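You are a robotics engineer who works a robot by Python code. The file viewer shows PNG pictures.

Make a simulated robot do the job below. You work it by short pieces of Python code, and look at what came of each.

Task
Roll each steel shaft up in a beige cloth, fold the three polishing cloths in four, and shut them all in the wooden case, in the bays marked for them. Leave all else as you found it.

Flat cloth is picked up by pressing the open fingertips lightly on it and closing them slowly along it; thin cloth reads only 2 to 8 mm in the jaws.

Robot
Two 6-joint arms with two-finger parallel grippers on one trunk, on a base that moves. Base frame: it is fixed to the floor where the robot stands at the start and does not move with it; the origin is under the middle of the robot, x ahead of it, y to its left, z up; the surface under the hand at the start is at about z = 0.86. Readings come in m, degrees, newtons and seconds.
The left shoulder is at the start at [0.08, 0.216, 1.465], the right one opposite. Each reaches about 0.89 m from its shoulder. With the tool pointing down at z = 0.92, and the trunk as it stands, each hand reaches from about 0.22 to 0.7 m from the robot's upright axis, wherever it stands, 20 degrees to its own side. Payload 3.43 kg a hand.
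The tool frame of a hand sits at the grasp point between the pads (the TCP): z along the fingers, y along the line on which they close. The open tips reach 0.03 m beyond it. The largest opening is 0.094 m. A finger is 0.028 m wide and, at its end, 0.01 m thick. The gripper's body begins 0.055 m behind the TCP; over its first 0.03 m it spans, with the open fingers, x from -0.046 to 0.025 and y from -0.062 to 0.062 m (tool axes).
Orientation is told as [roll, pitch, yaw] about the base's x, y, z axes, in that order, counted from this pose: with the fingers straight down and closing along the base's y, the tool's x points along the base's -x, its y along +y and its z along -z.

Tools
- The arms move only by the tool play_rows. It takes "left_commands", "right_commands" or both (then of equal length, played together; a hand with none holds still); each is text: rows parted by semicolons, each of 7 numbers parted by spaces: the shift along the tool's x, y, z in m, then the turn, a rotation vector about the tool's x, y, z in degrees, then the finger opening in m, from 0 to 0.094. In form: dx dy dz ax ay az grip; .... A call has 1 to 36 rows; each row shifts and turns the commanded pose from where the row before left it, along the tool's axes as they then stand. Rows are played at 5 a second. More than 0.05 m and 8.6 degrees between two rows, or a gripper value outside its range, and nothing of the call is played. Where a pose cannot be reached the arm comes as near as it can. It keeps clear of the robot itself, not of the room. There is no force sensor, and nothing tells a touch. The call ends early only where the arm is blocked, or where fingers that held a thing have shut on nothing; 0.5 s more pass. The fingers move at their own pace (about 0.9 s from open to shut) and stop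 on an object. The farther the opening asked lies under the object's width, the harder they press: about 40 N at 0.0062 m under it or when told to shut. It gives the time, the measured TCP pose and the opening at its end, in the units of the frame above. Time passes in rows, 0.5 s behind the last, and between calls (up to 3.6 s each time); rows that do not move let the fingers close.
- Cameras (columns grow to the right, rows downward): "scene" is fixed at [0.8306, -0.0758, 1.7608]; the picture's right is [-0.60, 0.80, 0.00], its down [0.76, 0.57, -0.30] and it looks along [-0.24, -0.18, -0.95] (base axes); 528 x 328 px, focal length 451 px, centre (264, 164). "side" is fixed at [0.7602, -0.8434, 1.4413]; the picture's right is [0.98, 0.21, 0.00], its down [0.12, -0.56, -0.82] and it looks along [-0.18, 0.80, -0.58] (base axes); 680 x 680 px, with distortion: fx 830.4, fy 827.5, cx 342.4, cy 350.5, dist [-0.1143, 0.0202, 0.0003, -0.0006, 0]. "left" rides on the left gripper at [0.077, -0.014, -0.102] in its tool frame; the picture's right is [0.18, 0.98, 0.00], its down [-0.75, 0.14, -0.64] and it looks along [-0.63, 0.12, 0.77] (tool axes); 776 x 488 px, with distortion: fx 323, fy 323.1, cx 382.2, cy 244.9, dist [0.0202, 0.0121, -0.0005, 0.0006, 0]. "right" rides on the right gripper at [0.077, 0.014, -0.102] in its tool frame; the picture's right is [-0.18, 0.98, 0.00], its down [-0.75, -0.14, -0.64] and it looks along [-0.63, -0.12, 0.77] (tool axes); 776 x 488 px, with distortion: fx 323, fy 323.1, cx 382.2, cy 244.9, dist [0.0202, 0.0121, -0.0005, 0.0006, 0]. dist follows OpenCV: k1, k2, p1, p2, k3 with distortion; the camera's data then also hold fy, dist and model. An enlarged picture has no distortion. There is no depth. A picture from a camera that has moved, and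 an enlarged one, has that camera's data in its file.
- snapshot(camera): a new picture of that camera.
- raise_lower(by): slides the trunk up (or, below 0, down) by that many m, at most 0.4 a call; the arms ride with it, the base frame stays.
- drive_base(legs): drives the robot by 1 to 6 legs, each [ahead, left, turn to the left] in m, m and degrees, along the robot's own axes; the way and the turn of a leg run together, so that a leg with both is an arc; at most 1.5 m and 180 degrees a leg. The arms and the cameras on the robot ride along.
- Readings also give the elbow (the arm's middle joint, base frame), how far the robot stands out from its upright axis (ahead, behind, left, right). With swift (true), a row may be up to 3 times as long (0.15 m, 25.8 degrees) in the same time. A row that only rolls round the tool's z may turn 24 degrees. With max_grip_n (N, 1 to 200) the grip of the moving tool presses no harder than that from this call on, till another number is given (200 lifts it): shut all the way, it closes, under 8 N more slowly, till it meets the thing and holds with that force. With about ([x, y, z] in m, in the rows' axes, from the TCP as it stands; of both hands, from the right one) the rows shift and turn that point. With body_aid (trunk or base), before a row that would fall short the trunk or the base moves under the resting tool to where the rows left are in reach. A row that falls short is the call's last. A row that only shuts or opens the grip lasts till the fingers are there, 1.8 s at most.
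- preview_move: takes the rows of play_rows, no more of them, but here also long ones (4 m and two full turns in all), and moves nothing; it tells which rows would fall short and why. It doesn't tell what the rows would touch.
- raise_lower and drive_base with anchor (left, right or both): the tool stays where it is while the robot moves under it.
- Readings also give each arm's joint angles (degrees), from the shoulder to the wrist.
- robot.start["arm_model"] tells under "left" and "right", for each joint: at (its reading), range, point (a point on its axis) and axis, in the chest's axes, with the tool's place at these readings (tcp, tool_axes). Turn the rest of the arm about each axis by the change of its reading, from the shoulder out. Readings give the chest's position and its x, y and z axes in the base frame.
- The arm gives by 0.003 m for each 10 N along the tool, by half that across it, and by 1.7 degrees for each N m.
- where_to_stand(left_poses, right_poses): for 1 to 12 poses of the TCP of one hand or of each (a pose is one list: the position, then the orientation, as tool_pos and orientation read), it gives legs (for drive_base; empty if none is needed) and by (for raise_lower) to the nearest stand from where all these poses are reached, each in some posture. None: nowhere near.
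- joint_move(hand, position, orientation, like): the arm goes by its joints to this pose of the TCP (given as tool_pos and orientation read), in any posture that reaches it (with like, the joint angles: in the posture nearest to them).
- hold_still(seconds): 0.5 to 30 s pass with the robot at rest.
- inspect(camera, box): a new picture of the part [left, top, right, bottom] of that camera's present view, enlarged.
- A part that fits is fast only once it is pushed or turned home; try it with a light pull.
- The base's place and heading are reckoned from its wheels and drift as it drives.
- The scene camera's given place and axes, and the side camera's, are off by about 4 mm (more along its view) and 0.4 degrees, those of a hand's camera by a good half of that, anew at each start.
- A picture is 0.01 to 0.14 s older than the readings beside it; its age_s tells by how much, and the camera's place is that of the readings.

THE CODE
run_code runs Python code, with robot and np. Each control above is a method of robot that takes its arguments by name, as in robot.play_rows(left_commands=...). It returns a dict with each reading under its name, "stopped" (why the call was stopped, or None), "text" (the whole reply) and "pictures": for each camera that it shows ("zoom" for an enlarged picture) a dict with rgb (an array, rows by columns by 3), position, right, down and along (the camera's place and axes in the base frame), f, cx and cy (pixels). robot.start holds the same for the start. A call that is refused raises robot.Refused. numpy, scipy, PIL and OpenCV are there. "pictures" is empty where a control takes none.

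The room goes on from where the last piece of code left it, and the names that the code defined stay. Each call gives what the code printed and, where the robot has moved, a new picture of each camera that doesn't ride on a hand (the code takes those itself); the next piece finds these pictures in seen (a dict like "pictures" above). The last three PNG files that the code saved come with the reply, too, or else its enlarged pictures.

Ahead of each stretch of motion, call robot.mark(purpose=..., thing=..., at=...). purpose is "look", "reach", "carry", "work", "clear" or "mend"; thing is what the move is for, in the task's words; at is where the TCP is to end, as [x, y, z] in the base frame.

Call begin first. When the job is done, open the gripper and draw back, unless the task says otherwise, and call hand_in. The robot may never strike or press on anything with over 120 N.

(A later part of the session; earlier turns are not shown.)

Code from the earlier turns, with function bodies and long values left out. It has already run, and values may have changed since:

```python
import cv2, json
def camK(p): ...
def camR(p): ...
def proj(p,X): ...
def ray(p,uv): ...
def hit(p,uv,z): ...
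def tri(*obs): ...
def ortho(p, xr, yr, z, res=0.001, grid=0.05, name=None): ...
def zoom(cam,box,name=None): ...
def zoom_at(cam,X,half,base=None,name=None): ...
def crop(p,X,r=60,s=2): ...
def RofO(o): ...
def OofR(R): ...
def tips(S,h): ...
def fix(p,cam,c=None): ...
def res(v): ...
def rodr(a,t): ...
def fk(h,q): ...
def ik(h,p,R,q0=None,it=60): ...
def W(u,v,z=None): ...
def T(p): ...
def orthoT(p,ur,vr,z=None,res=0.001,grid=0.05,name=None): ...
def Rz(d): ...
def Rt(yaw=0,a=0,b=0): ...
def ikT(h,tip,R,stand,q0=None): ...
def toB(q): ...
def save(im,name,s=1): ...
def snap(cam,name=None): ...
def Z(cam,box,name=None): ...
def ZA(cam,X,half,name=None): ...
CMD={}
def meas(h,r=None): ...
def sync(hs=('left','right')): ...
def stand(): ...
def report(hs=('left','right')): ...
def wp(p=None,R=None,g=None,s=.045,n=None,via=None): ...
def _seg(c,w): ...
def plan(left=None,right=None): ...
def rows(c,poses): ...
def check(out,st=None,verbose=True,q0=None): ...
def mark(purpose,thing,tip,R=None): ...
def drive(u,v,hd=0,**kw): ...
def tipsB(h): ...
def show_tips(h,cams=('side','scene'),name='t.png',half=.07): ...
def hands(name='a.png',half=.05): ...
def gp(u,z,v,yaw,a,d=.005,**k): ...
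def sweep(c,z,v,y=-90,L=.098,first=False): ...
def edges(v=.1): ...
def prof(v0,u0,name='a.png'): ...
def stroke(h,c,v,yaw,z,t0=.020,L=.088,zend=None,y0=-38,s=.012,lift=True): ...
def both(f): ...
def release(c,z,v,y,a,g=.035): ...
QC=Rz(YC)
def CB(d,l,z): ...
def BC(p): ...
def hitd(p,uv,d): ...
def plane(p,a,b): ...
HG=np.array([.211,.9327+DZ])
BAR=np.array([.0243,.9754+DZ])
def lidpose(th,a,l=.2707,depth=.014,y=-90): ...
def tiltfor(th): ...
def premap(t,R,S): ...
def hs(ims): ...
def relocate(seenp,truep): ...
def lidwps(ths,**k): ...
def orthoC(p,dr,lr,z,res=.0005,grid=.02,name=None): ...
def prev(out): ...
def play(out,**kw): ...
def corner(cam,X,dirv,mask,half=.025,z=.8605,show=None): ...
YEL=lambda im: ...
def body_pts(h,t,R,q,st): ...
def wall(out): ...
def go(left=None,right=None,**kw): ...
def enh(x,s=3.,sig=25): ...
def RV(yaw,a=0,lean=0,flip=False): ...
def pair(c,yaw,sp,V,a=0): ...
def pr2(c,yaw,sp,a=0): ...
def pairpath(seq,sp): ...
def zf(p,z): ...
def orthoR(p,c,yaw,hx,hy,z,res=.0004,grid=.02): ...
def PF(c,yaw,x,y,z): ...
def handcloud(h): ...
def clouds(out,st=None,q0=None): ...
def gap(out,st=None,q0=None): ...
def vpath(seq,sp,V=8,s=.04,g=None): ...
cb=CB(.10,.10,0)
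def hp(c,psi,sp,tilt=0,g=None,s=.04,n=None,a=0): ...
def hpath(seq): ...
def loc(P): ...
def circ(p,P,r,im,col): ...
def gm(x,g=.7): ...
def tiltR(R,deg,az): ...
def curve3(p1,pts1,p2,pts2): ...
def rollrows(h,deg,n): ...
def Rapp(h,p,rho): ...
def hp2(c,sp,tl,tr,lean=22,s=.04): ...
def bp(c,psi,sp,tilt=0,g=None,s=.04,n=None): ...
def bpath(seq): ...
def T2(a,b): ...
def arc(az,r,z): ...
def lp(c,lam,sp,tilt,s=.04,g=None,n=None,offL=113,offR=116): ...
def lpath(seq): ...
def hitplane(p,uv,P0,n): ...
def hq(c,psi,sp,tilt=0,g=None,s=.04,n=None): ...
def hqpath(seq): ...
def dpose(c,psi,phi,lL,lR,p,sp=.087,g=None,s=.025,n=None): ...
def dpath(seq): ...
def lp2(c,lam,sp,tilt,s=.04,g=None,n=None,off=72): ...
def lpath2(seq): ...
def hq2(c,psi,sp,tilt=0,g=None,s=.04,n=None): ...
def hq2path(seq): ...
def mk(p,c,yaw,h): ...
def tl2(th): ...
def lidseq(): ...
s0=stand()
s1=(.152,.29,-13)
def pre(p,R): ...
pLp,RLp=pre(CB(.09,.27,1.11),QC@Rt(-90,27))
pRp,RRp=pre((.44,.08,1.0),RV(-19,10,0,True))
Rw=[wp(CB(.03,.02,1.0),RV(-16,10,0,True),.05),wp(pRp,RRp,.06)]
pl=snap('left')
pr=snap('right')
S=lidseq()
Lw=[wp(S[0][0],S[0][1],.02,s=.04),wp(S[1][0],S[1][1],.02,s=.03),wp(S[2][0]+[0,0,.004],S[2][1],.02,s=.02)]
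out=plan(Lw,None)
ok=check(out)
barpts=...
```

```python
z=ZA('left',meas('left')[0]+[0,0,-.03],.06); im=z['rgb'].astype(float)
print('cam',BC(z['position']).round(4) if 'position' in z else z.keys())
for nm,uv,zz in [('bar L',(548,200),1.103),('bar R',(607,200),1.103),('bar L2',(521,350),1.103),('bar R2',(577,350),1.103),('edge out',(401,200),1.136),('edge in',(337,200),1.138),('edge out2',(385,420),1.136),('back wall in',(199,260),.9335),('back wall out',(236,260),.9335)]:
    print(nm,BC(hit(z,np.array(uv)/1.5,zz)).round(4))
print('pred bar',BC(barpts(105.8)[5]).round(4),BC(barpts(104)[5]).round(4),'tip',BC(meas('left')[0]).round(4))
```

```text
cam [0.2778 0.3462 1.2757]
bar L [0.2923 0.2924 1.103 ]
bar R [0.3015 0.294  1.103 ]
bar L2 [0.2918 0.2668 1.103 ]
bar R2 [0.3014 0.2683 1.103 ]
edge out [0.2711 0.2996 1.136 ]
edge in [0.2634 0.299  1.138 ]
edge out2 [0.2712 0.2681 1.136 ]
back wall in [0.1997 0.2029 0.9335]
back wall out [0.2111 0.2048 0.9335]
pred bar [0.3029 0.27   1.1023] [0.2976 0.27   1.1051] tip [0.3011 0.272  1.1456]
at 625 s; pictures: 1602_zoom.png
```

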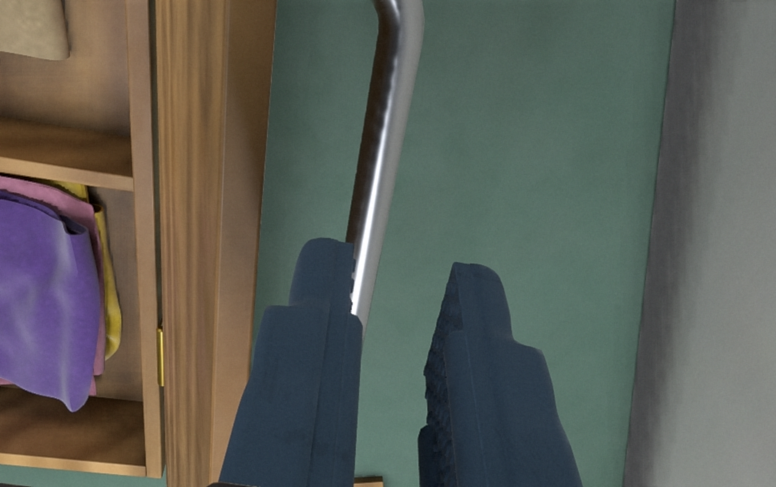

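```python
def tl3(th): return np.interp(th,[0,20,45,70,80,90,95,100,103.8],[18,24,28,26,22,15.5,11,5.5,1.5])
pg,Rg=lidpose(103.8,1.5,depth=.010); print(BC(pg).round(4))
Lw=[wp(pg-Rg[:,2]*.04,Rg,.0155,n=2),wp(pg,Rg,.0155,s=.012)]
cl=[wp(*lidpose(th,tl3(th),depth=.010),s=.02) for th in (101,98,95,90,85,80,70,60,50,40,30,20,12,6,3)]
out=plan(Lw+cl,None); ok=check(out); print(gap(out).min())
if ok:
    go(Lw,None)
    z=ZA('left',meas('left')[0]+[0,0,.02],.05); save(gm(z['rgb']),'h.png',1.4)
```

```text
[0.2973 0.2707 1.0954]
left 29 rows; short: [] max joint step 10 elbow min 44.0 wrist -104.0 -91.0
0.306
left tip [0.917  0.4409 1.0948] err mm [ 0.5  0.8 -0.6] deg 0.1 open 0.0151 q [  10   54    0   44    0  -97 -105]
at 627 s; pictures: scene, side, h.png
```

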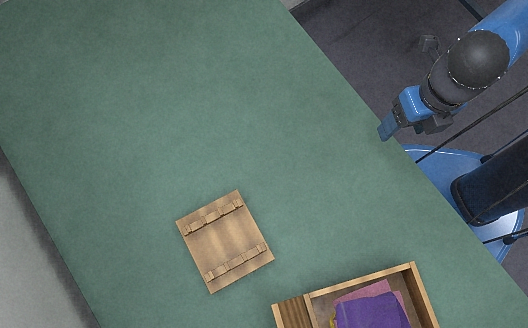

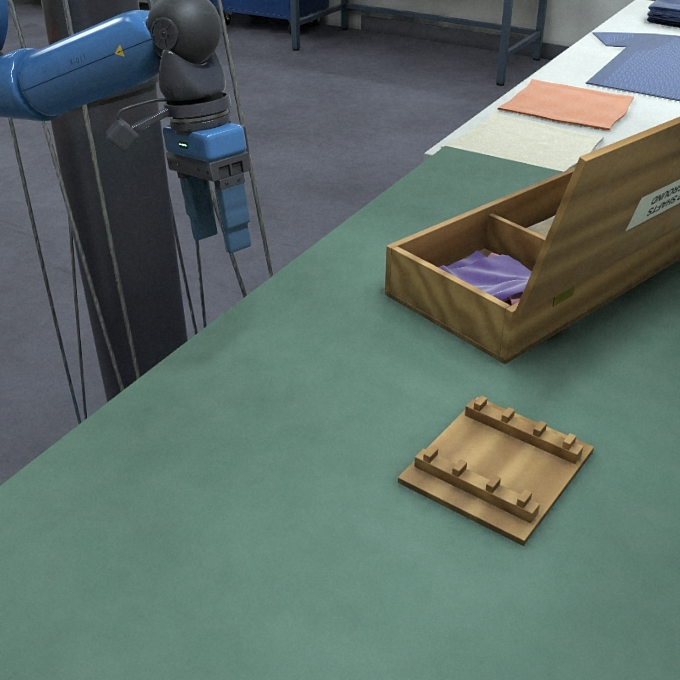

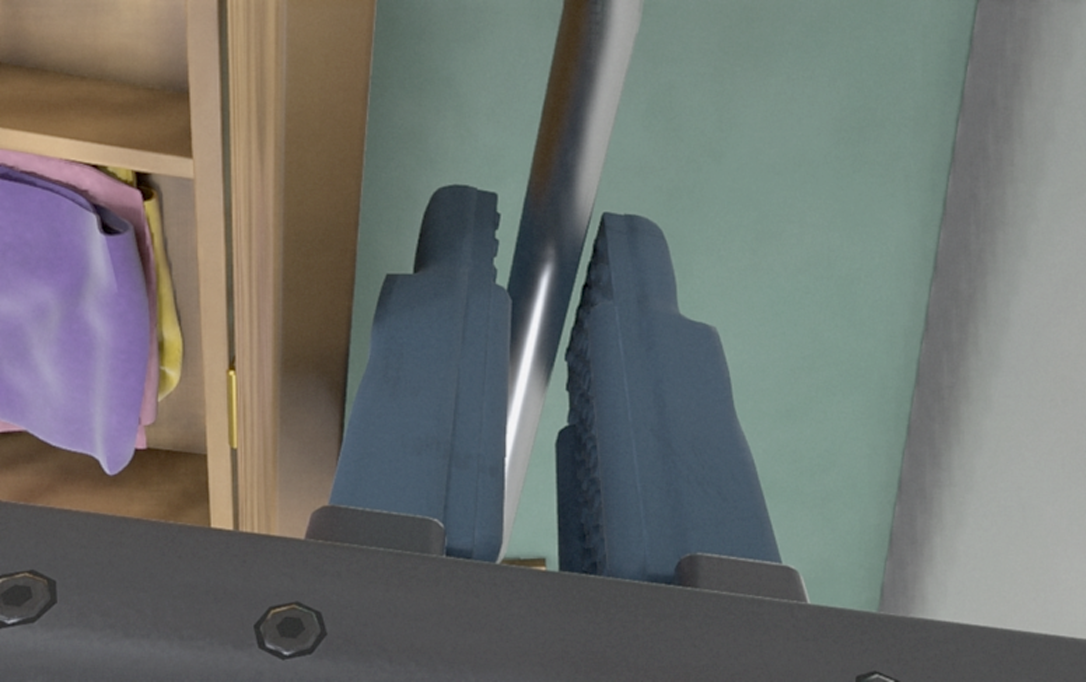

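```python
mark('work','lid of the wooden case',*lidpose(0,18,depth=.010))
go([wp(g=0.,n=1)],None,max_grip_n=20)
if meas('left')[2]>.007:
    go(cl[:7],None)
    z=ZA('left',meas('left')[0]+[0,0,.02],.06); save(gm(z['rgb']),'h.png',1.2)
```

```text
left tip [0.9161 0.4412 1.0954] err mm [-0.4  1.2 -0. ] deg 0.5 open 0.0098 q [  10   54    0   45    0  -97 -106]
left tip [0.8169 0.4754 1.1154] err mm [0.2 0.9 0. ] deg 0.6 open 0.0098 q [  16   20    0  104    9 -100 -109]
at 630 s; pictures: scene, side, h.png
```

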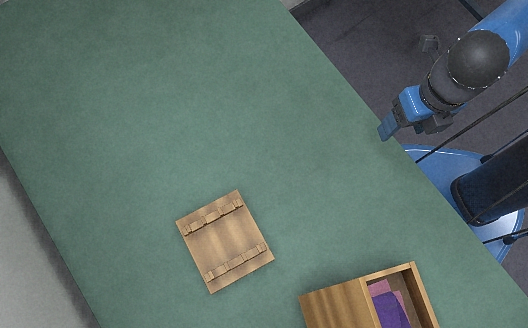

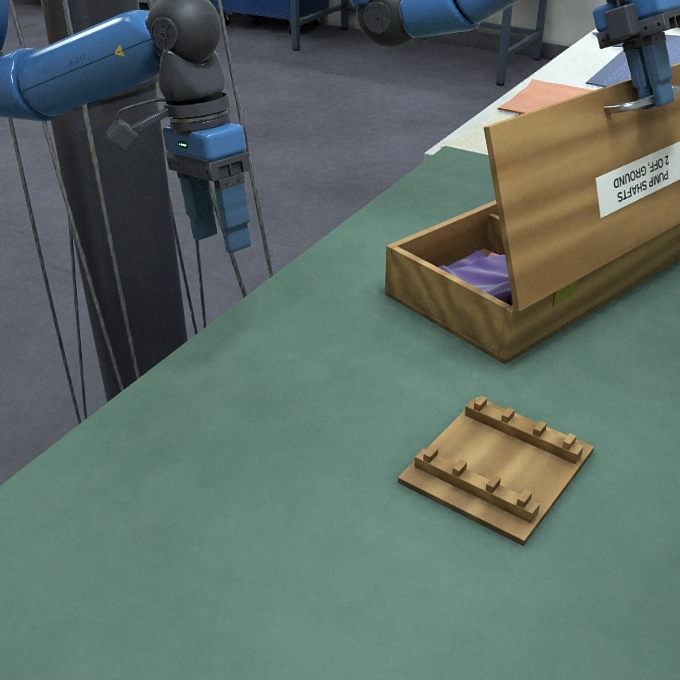

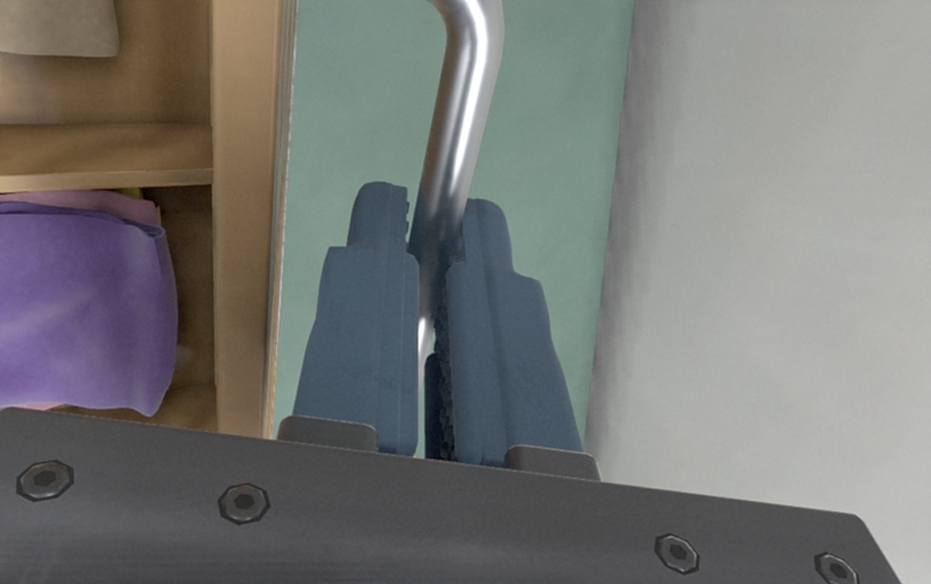

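```python
cl2=cl[7:12]+[wp(*lidpose(th,tl3(th),depth=.010),s=.012) for th in (12,6,2)]
go(cl2,None)
z=ZA('side',CB(.03,.12,.94),.17); save(gm(z['rgb']),'z.png',1.3)
```

```text
left tip [0.663  0.5282 0.9728] err mm [ 0.   0.9 -1.3] deg 0.2 open 0.0098 q [  26   -5    0  111    9  -91 -120]
at 634 s; pictures: scene, side, z.png
```

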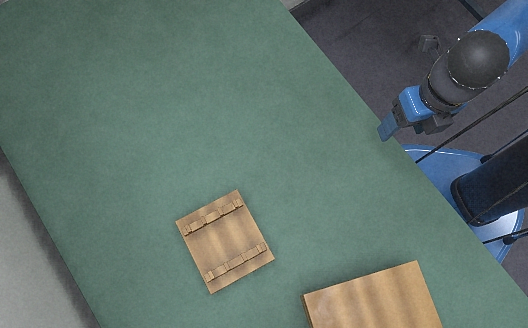

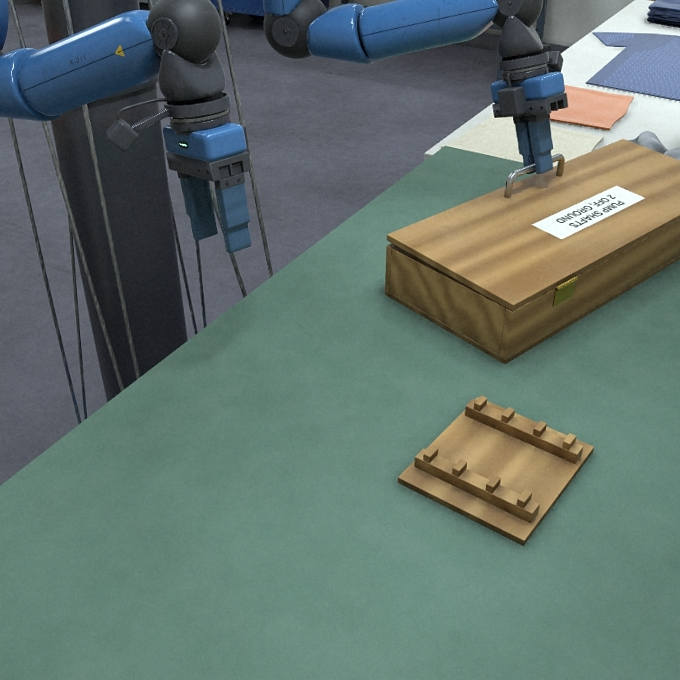

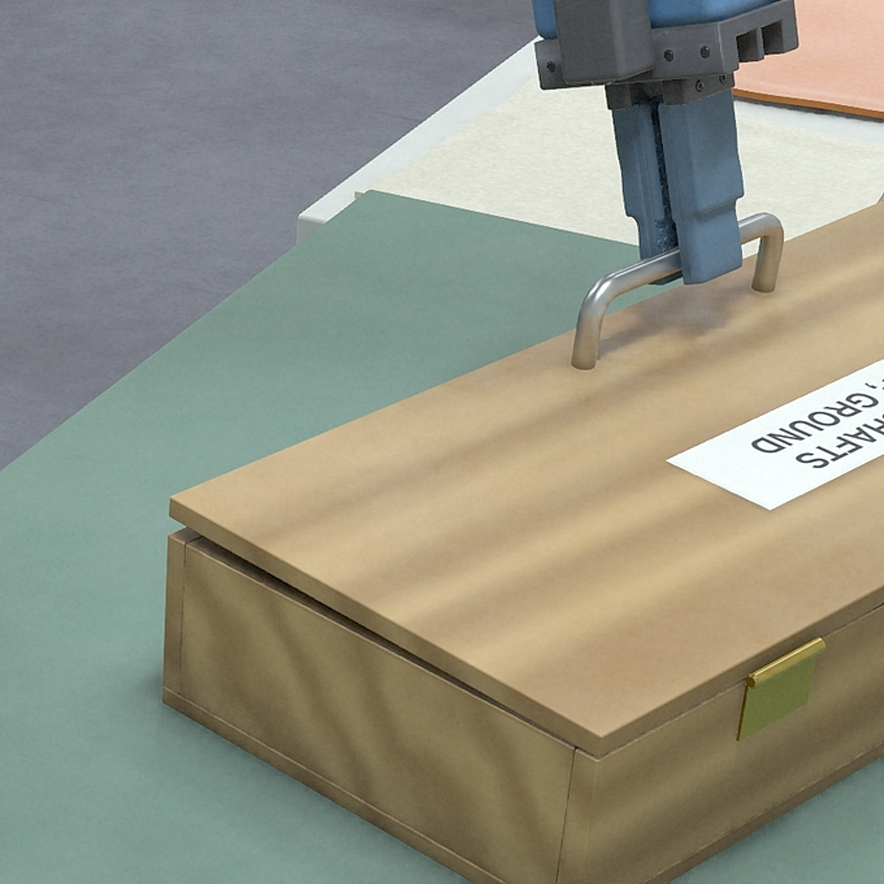

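```python
pc,Rc=lidpose(-.5,18,depth=.010)
go([wp(pc,Rc,n=3)],None)
fin=np.array([.50,.56,1.06])
mark('clear','lid of the wooden case',fin,RV(-15,20,0))
go([wp(g=.035,n=3),wp(pc-Rc[:,2]*.055,Rc,.05,s=.03),wp(fin,RV(-15,20,0),.08,s=.04)],None)
z=ZA('side',CB(.05,.15,.93),.2); save(gm(z['rgb']),'z.png',1.3)
pl=snap('left'); save(gm(pl['rgb']),'h.png',1.3)
```

```text
left tip [0.6616 0.5287 0.9669] err mm [0.6 0.7 1. ] deg 0.3 open 0.0098 q [  26   -5    0  110    9  -90 -120]
left 9 rows; short: [] max joint step 7 elbow min 110.0 wrist -105.0 -90.0
Traceback (most recent call last):
  File "code253", line 5, in <module>
    go([wp(g=.035,n=3),wp(pc-Rc[:,2]*.055,Rc,.05,s=.03),wp(fin,RV(-15,20,0),.08,s=.04)],None)
    ~~^^^^^^^^^^^^^^^^^^^^^^^^^^^^^^^^^^^^^^^^^^^^^^^^^^^^^^^^^^^^^^^^^^^^^^^^^^^^^^^^^^^^^^^
  File "code90", line 31, in go
    return _go(left,right,**kw)
  File "code81", line 14, in go
    if 'every row is in reach' not in tx: check(out); raise RuntimeError(tx)
                                                      ^^^^^^^^^^^^^^^^^^^^^^
RuntimeError: left hand would fall short: row 8, 9 (row 8: the arm would meet the robot's body; short by 0.034 m and 1.0 degrees; no clear posture reaches the last pose from here; it does with the base -0.071 m ahead and 0.071 to the left; it does with the tool turned by [28.0, 8.0, 7.0] degrees about the base axes; with body_aid the robot looks for a place from which the rows are in reach)
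at 635 s; pictures: scene, side
```

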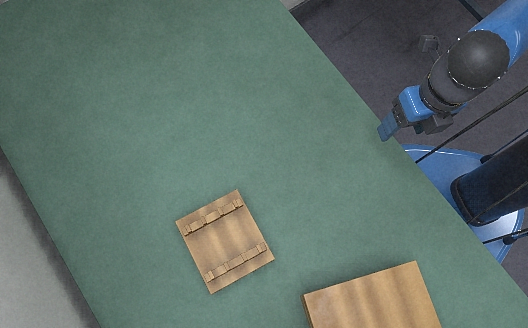

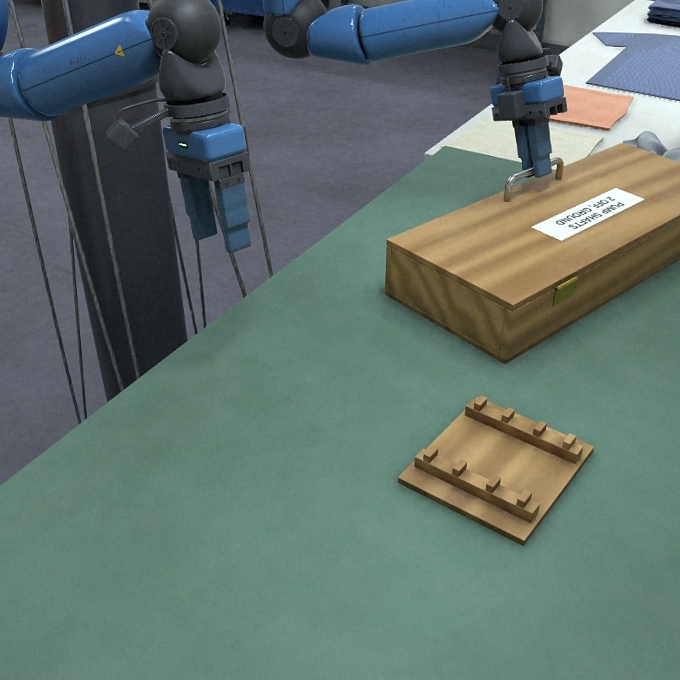

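```python
fin=np.array([.575,.60,1.07])
W=[wp(g=.035,n=3),wp(pc-Rc[:,2]*.055,Rc,.05,s=.03),wp(fin,RV(-12,20,0),.08,s=.04)]
tx=prev(plan(W,None)); print(tx)
if 'every row' in tx:
    mark('clear','lid of the wooden case',fin,RV(-12,20,0))
    go(W,None)
    z=ZA('side',CB(.05,.15,.93),.2); save(gm(z['rgb']),'z.png',1.3)
    pl=snap('left'); save(gm(pl['rgb']),'h.png',1.3)
```

```text
every row is in reach
left tip [0.575  0.6004 1.0696] err mm [ 0.   0.4 -0.4] deg 0.4 open 0.0798 q [  45  -10    0  134   15 -109 -127]
at 637 s; pictures: scene, side, z.png, h.png
```

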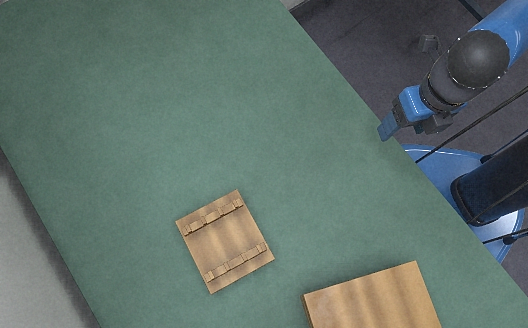

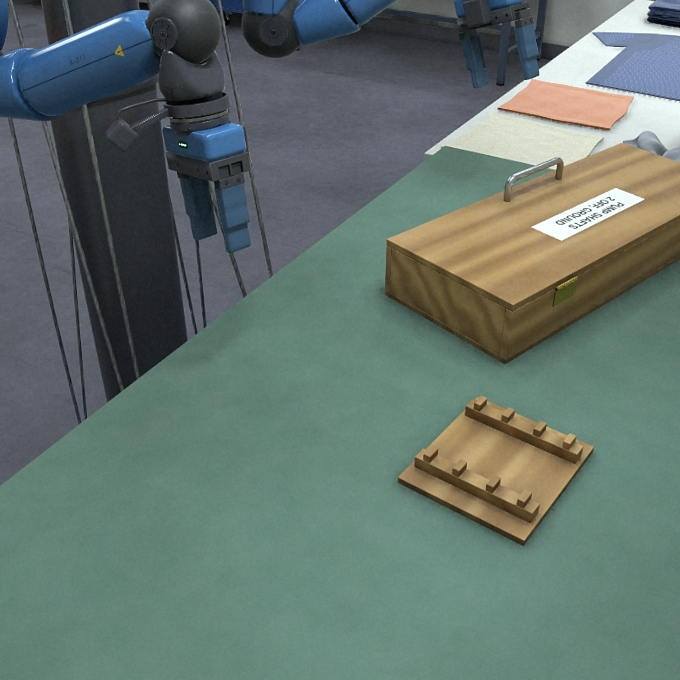

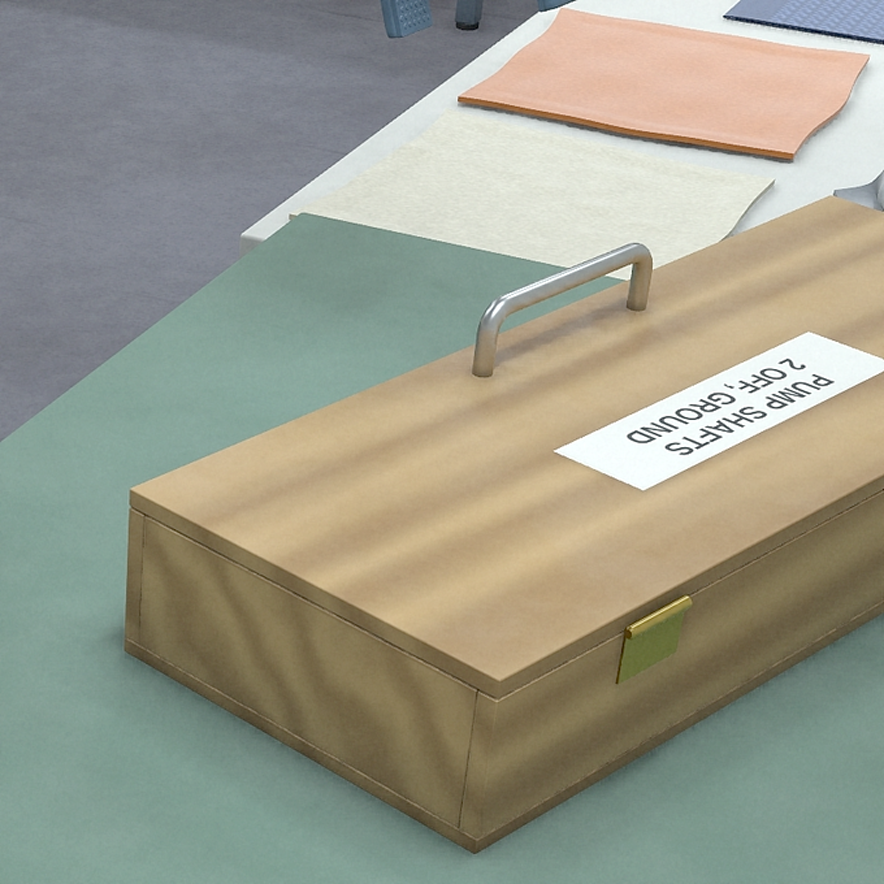

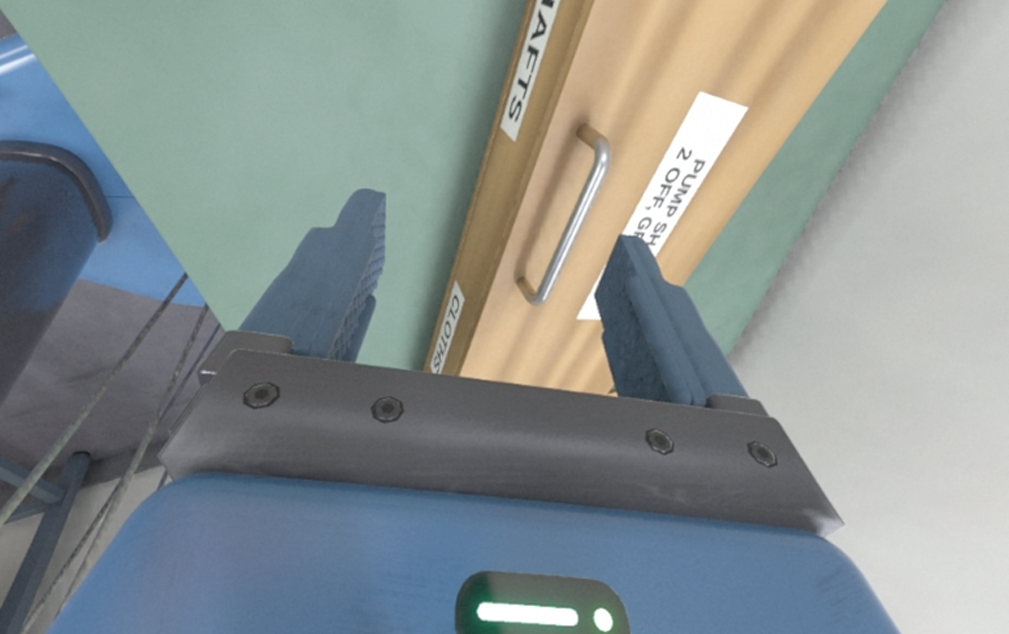

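```python
P0=robot.start['pictures']
sd=snap('side'); sc=snap('scene')
save(np.hstack([P0['side']['rgb'],sd['rgb']]),'a.png',1)
save(np.hstack([P0['scene']['rgb'],sc['rgb']]),'b.png',1.3)
print(meas('left')[2],meas('right')[2])
```

```text
0.0798 0.0601
at 637 s; pictures: a.png, b.png
```

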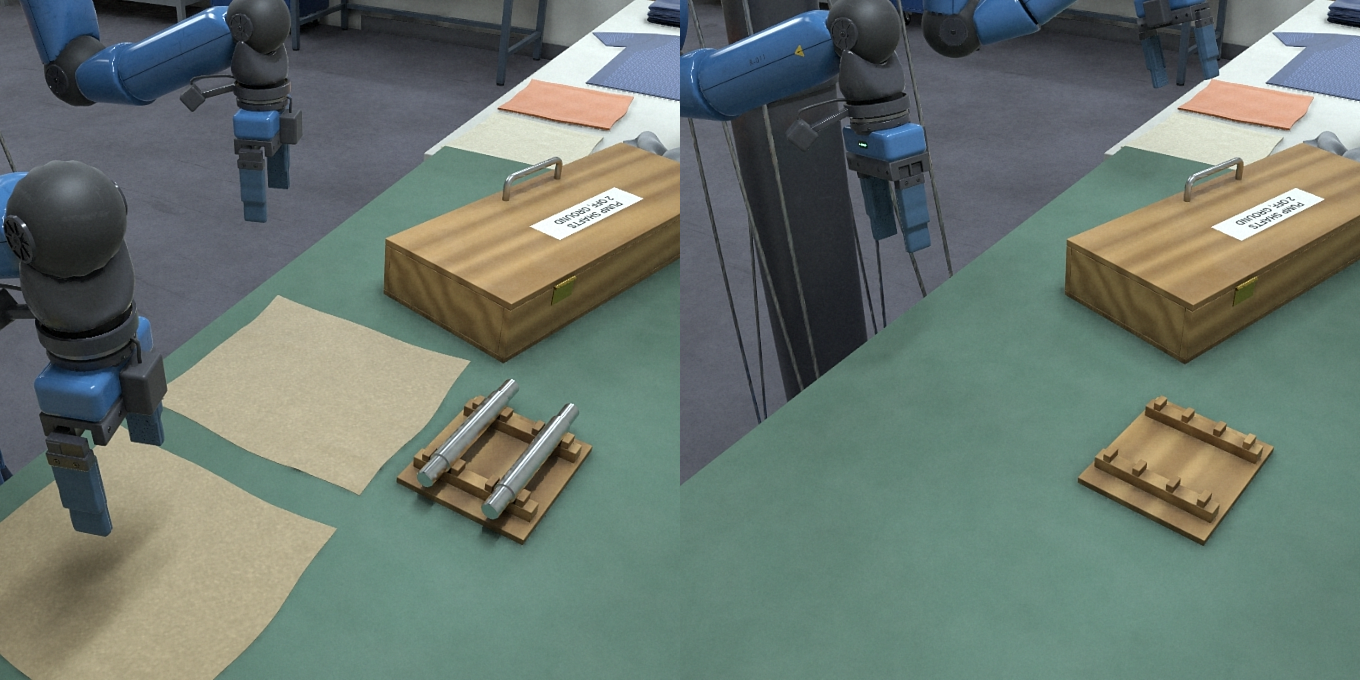

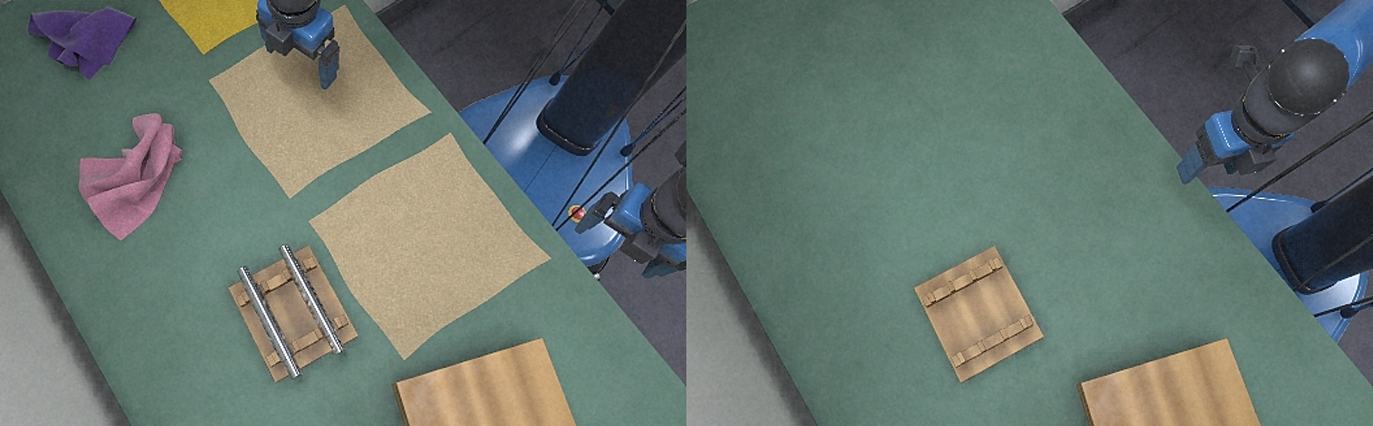

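Request:
hand_in()

```text
Handed in.
```

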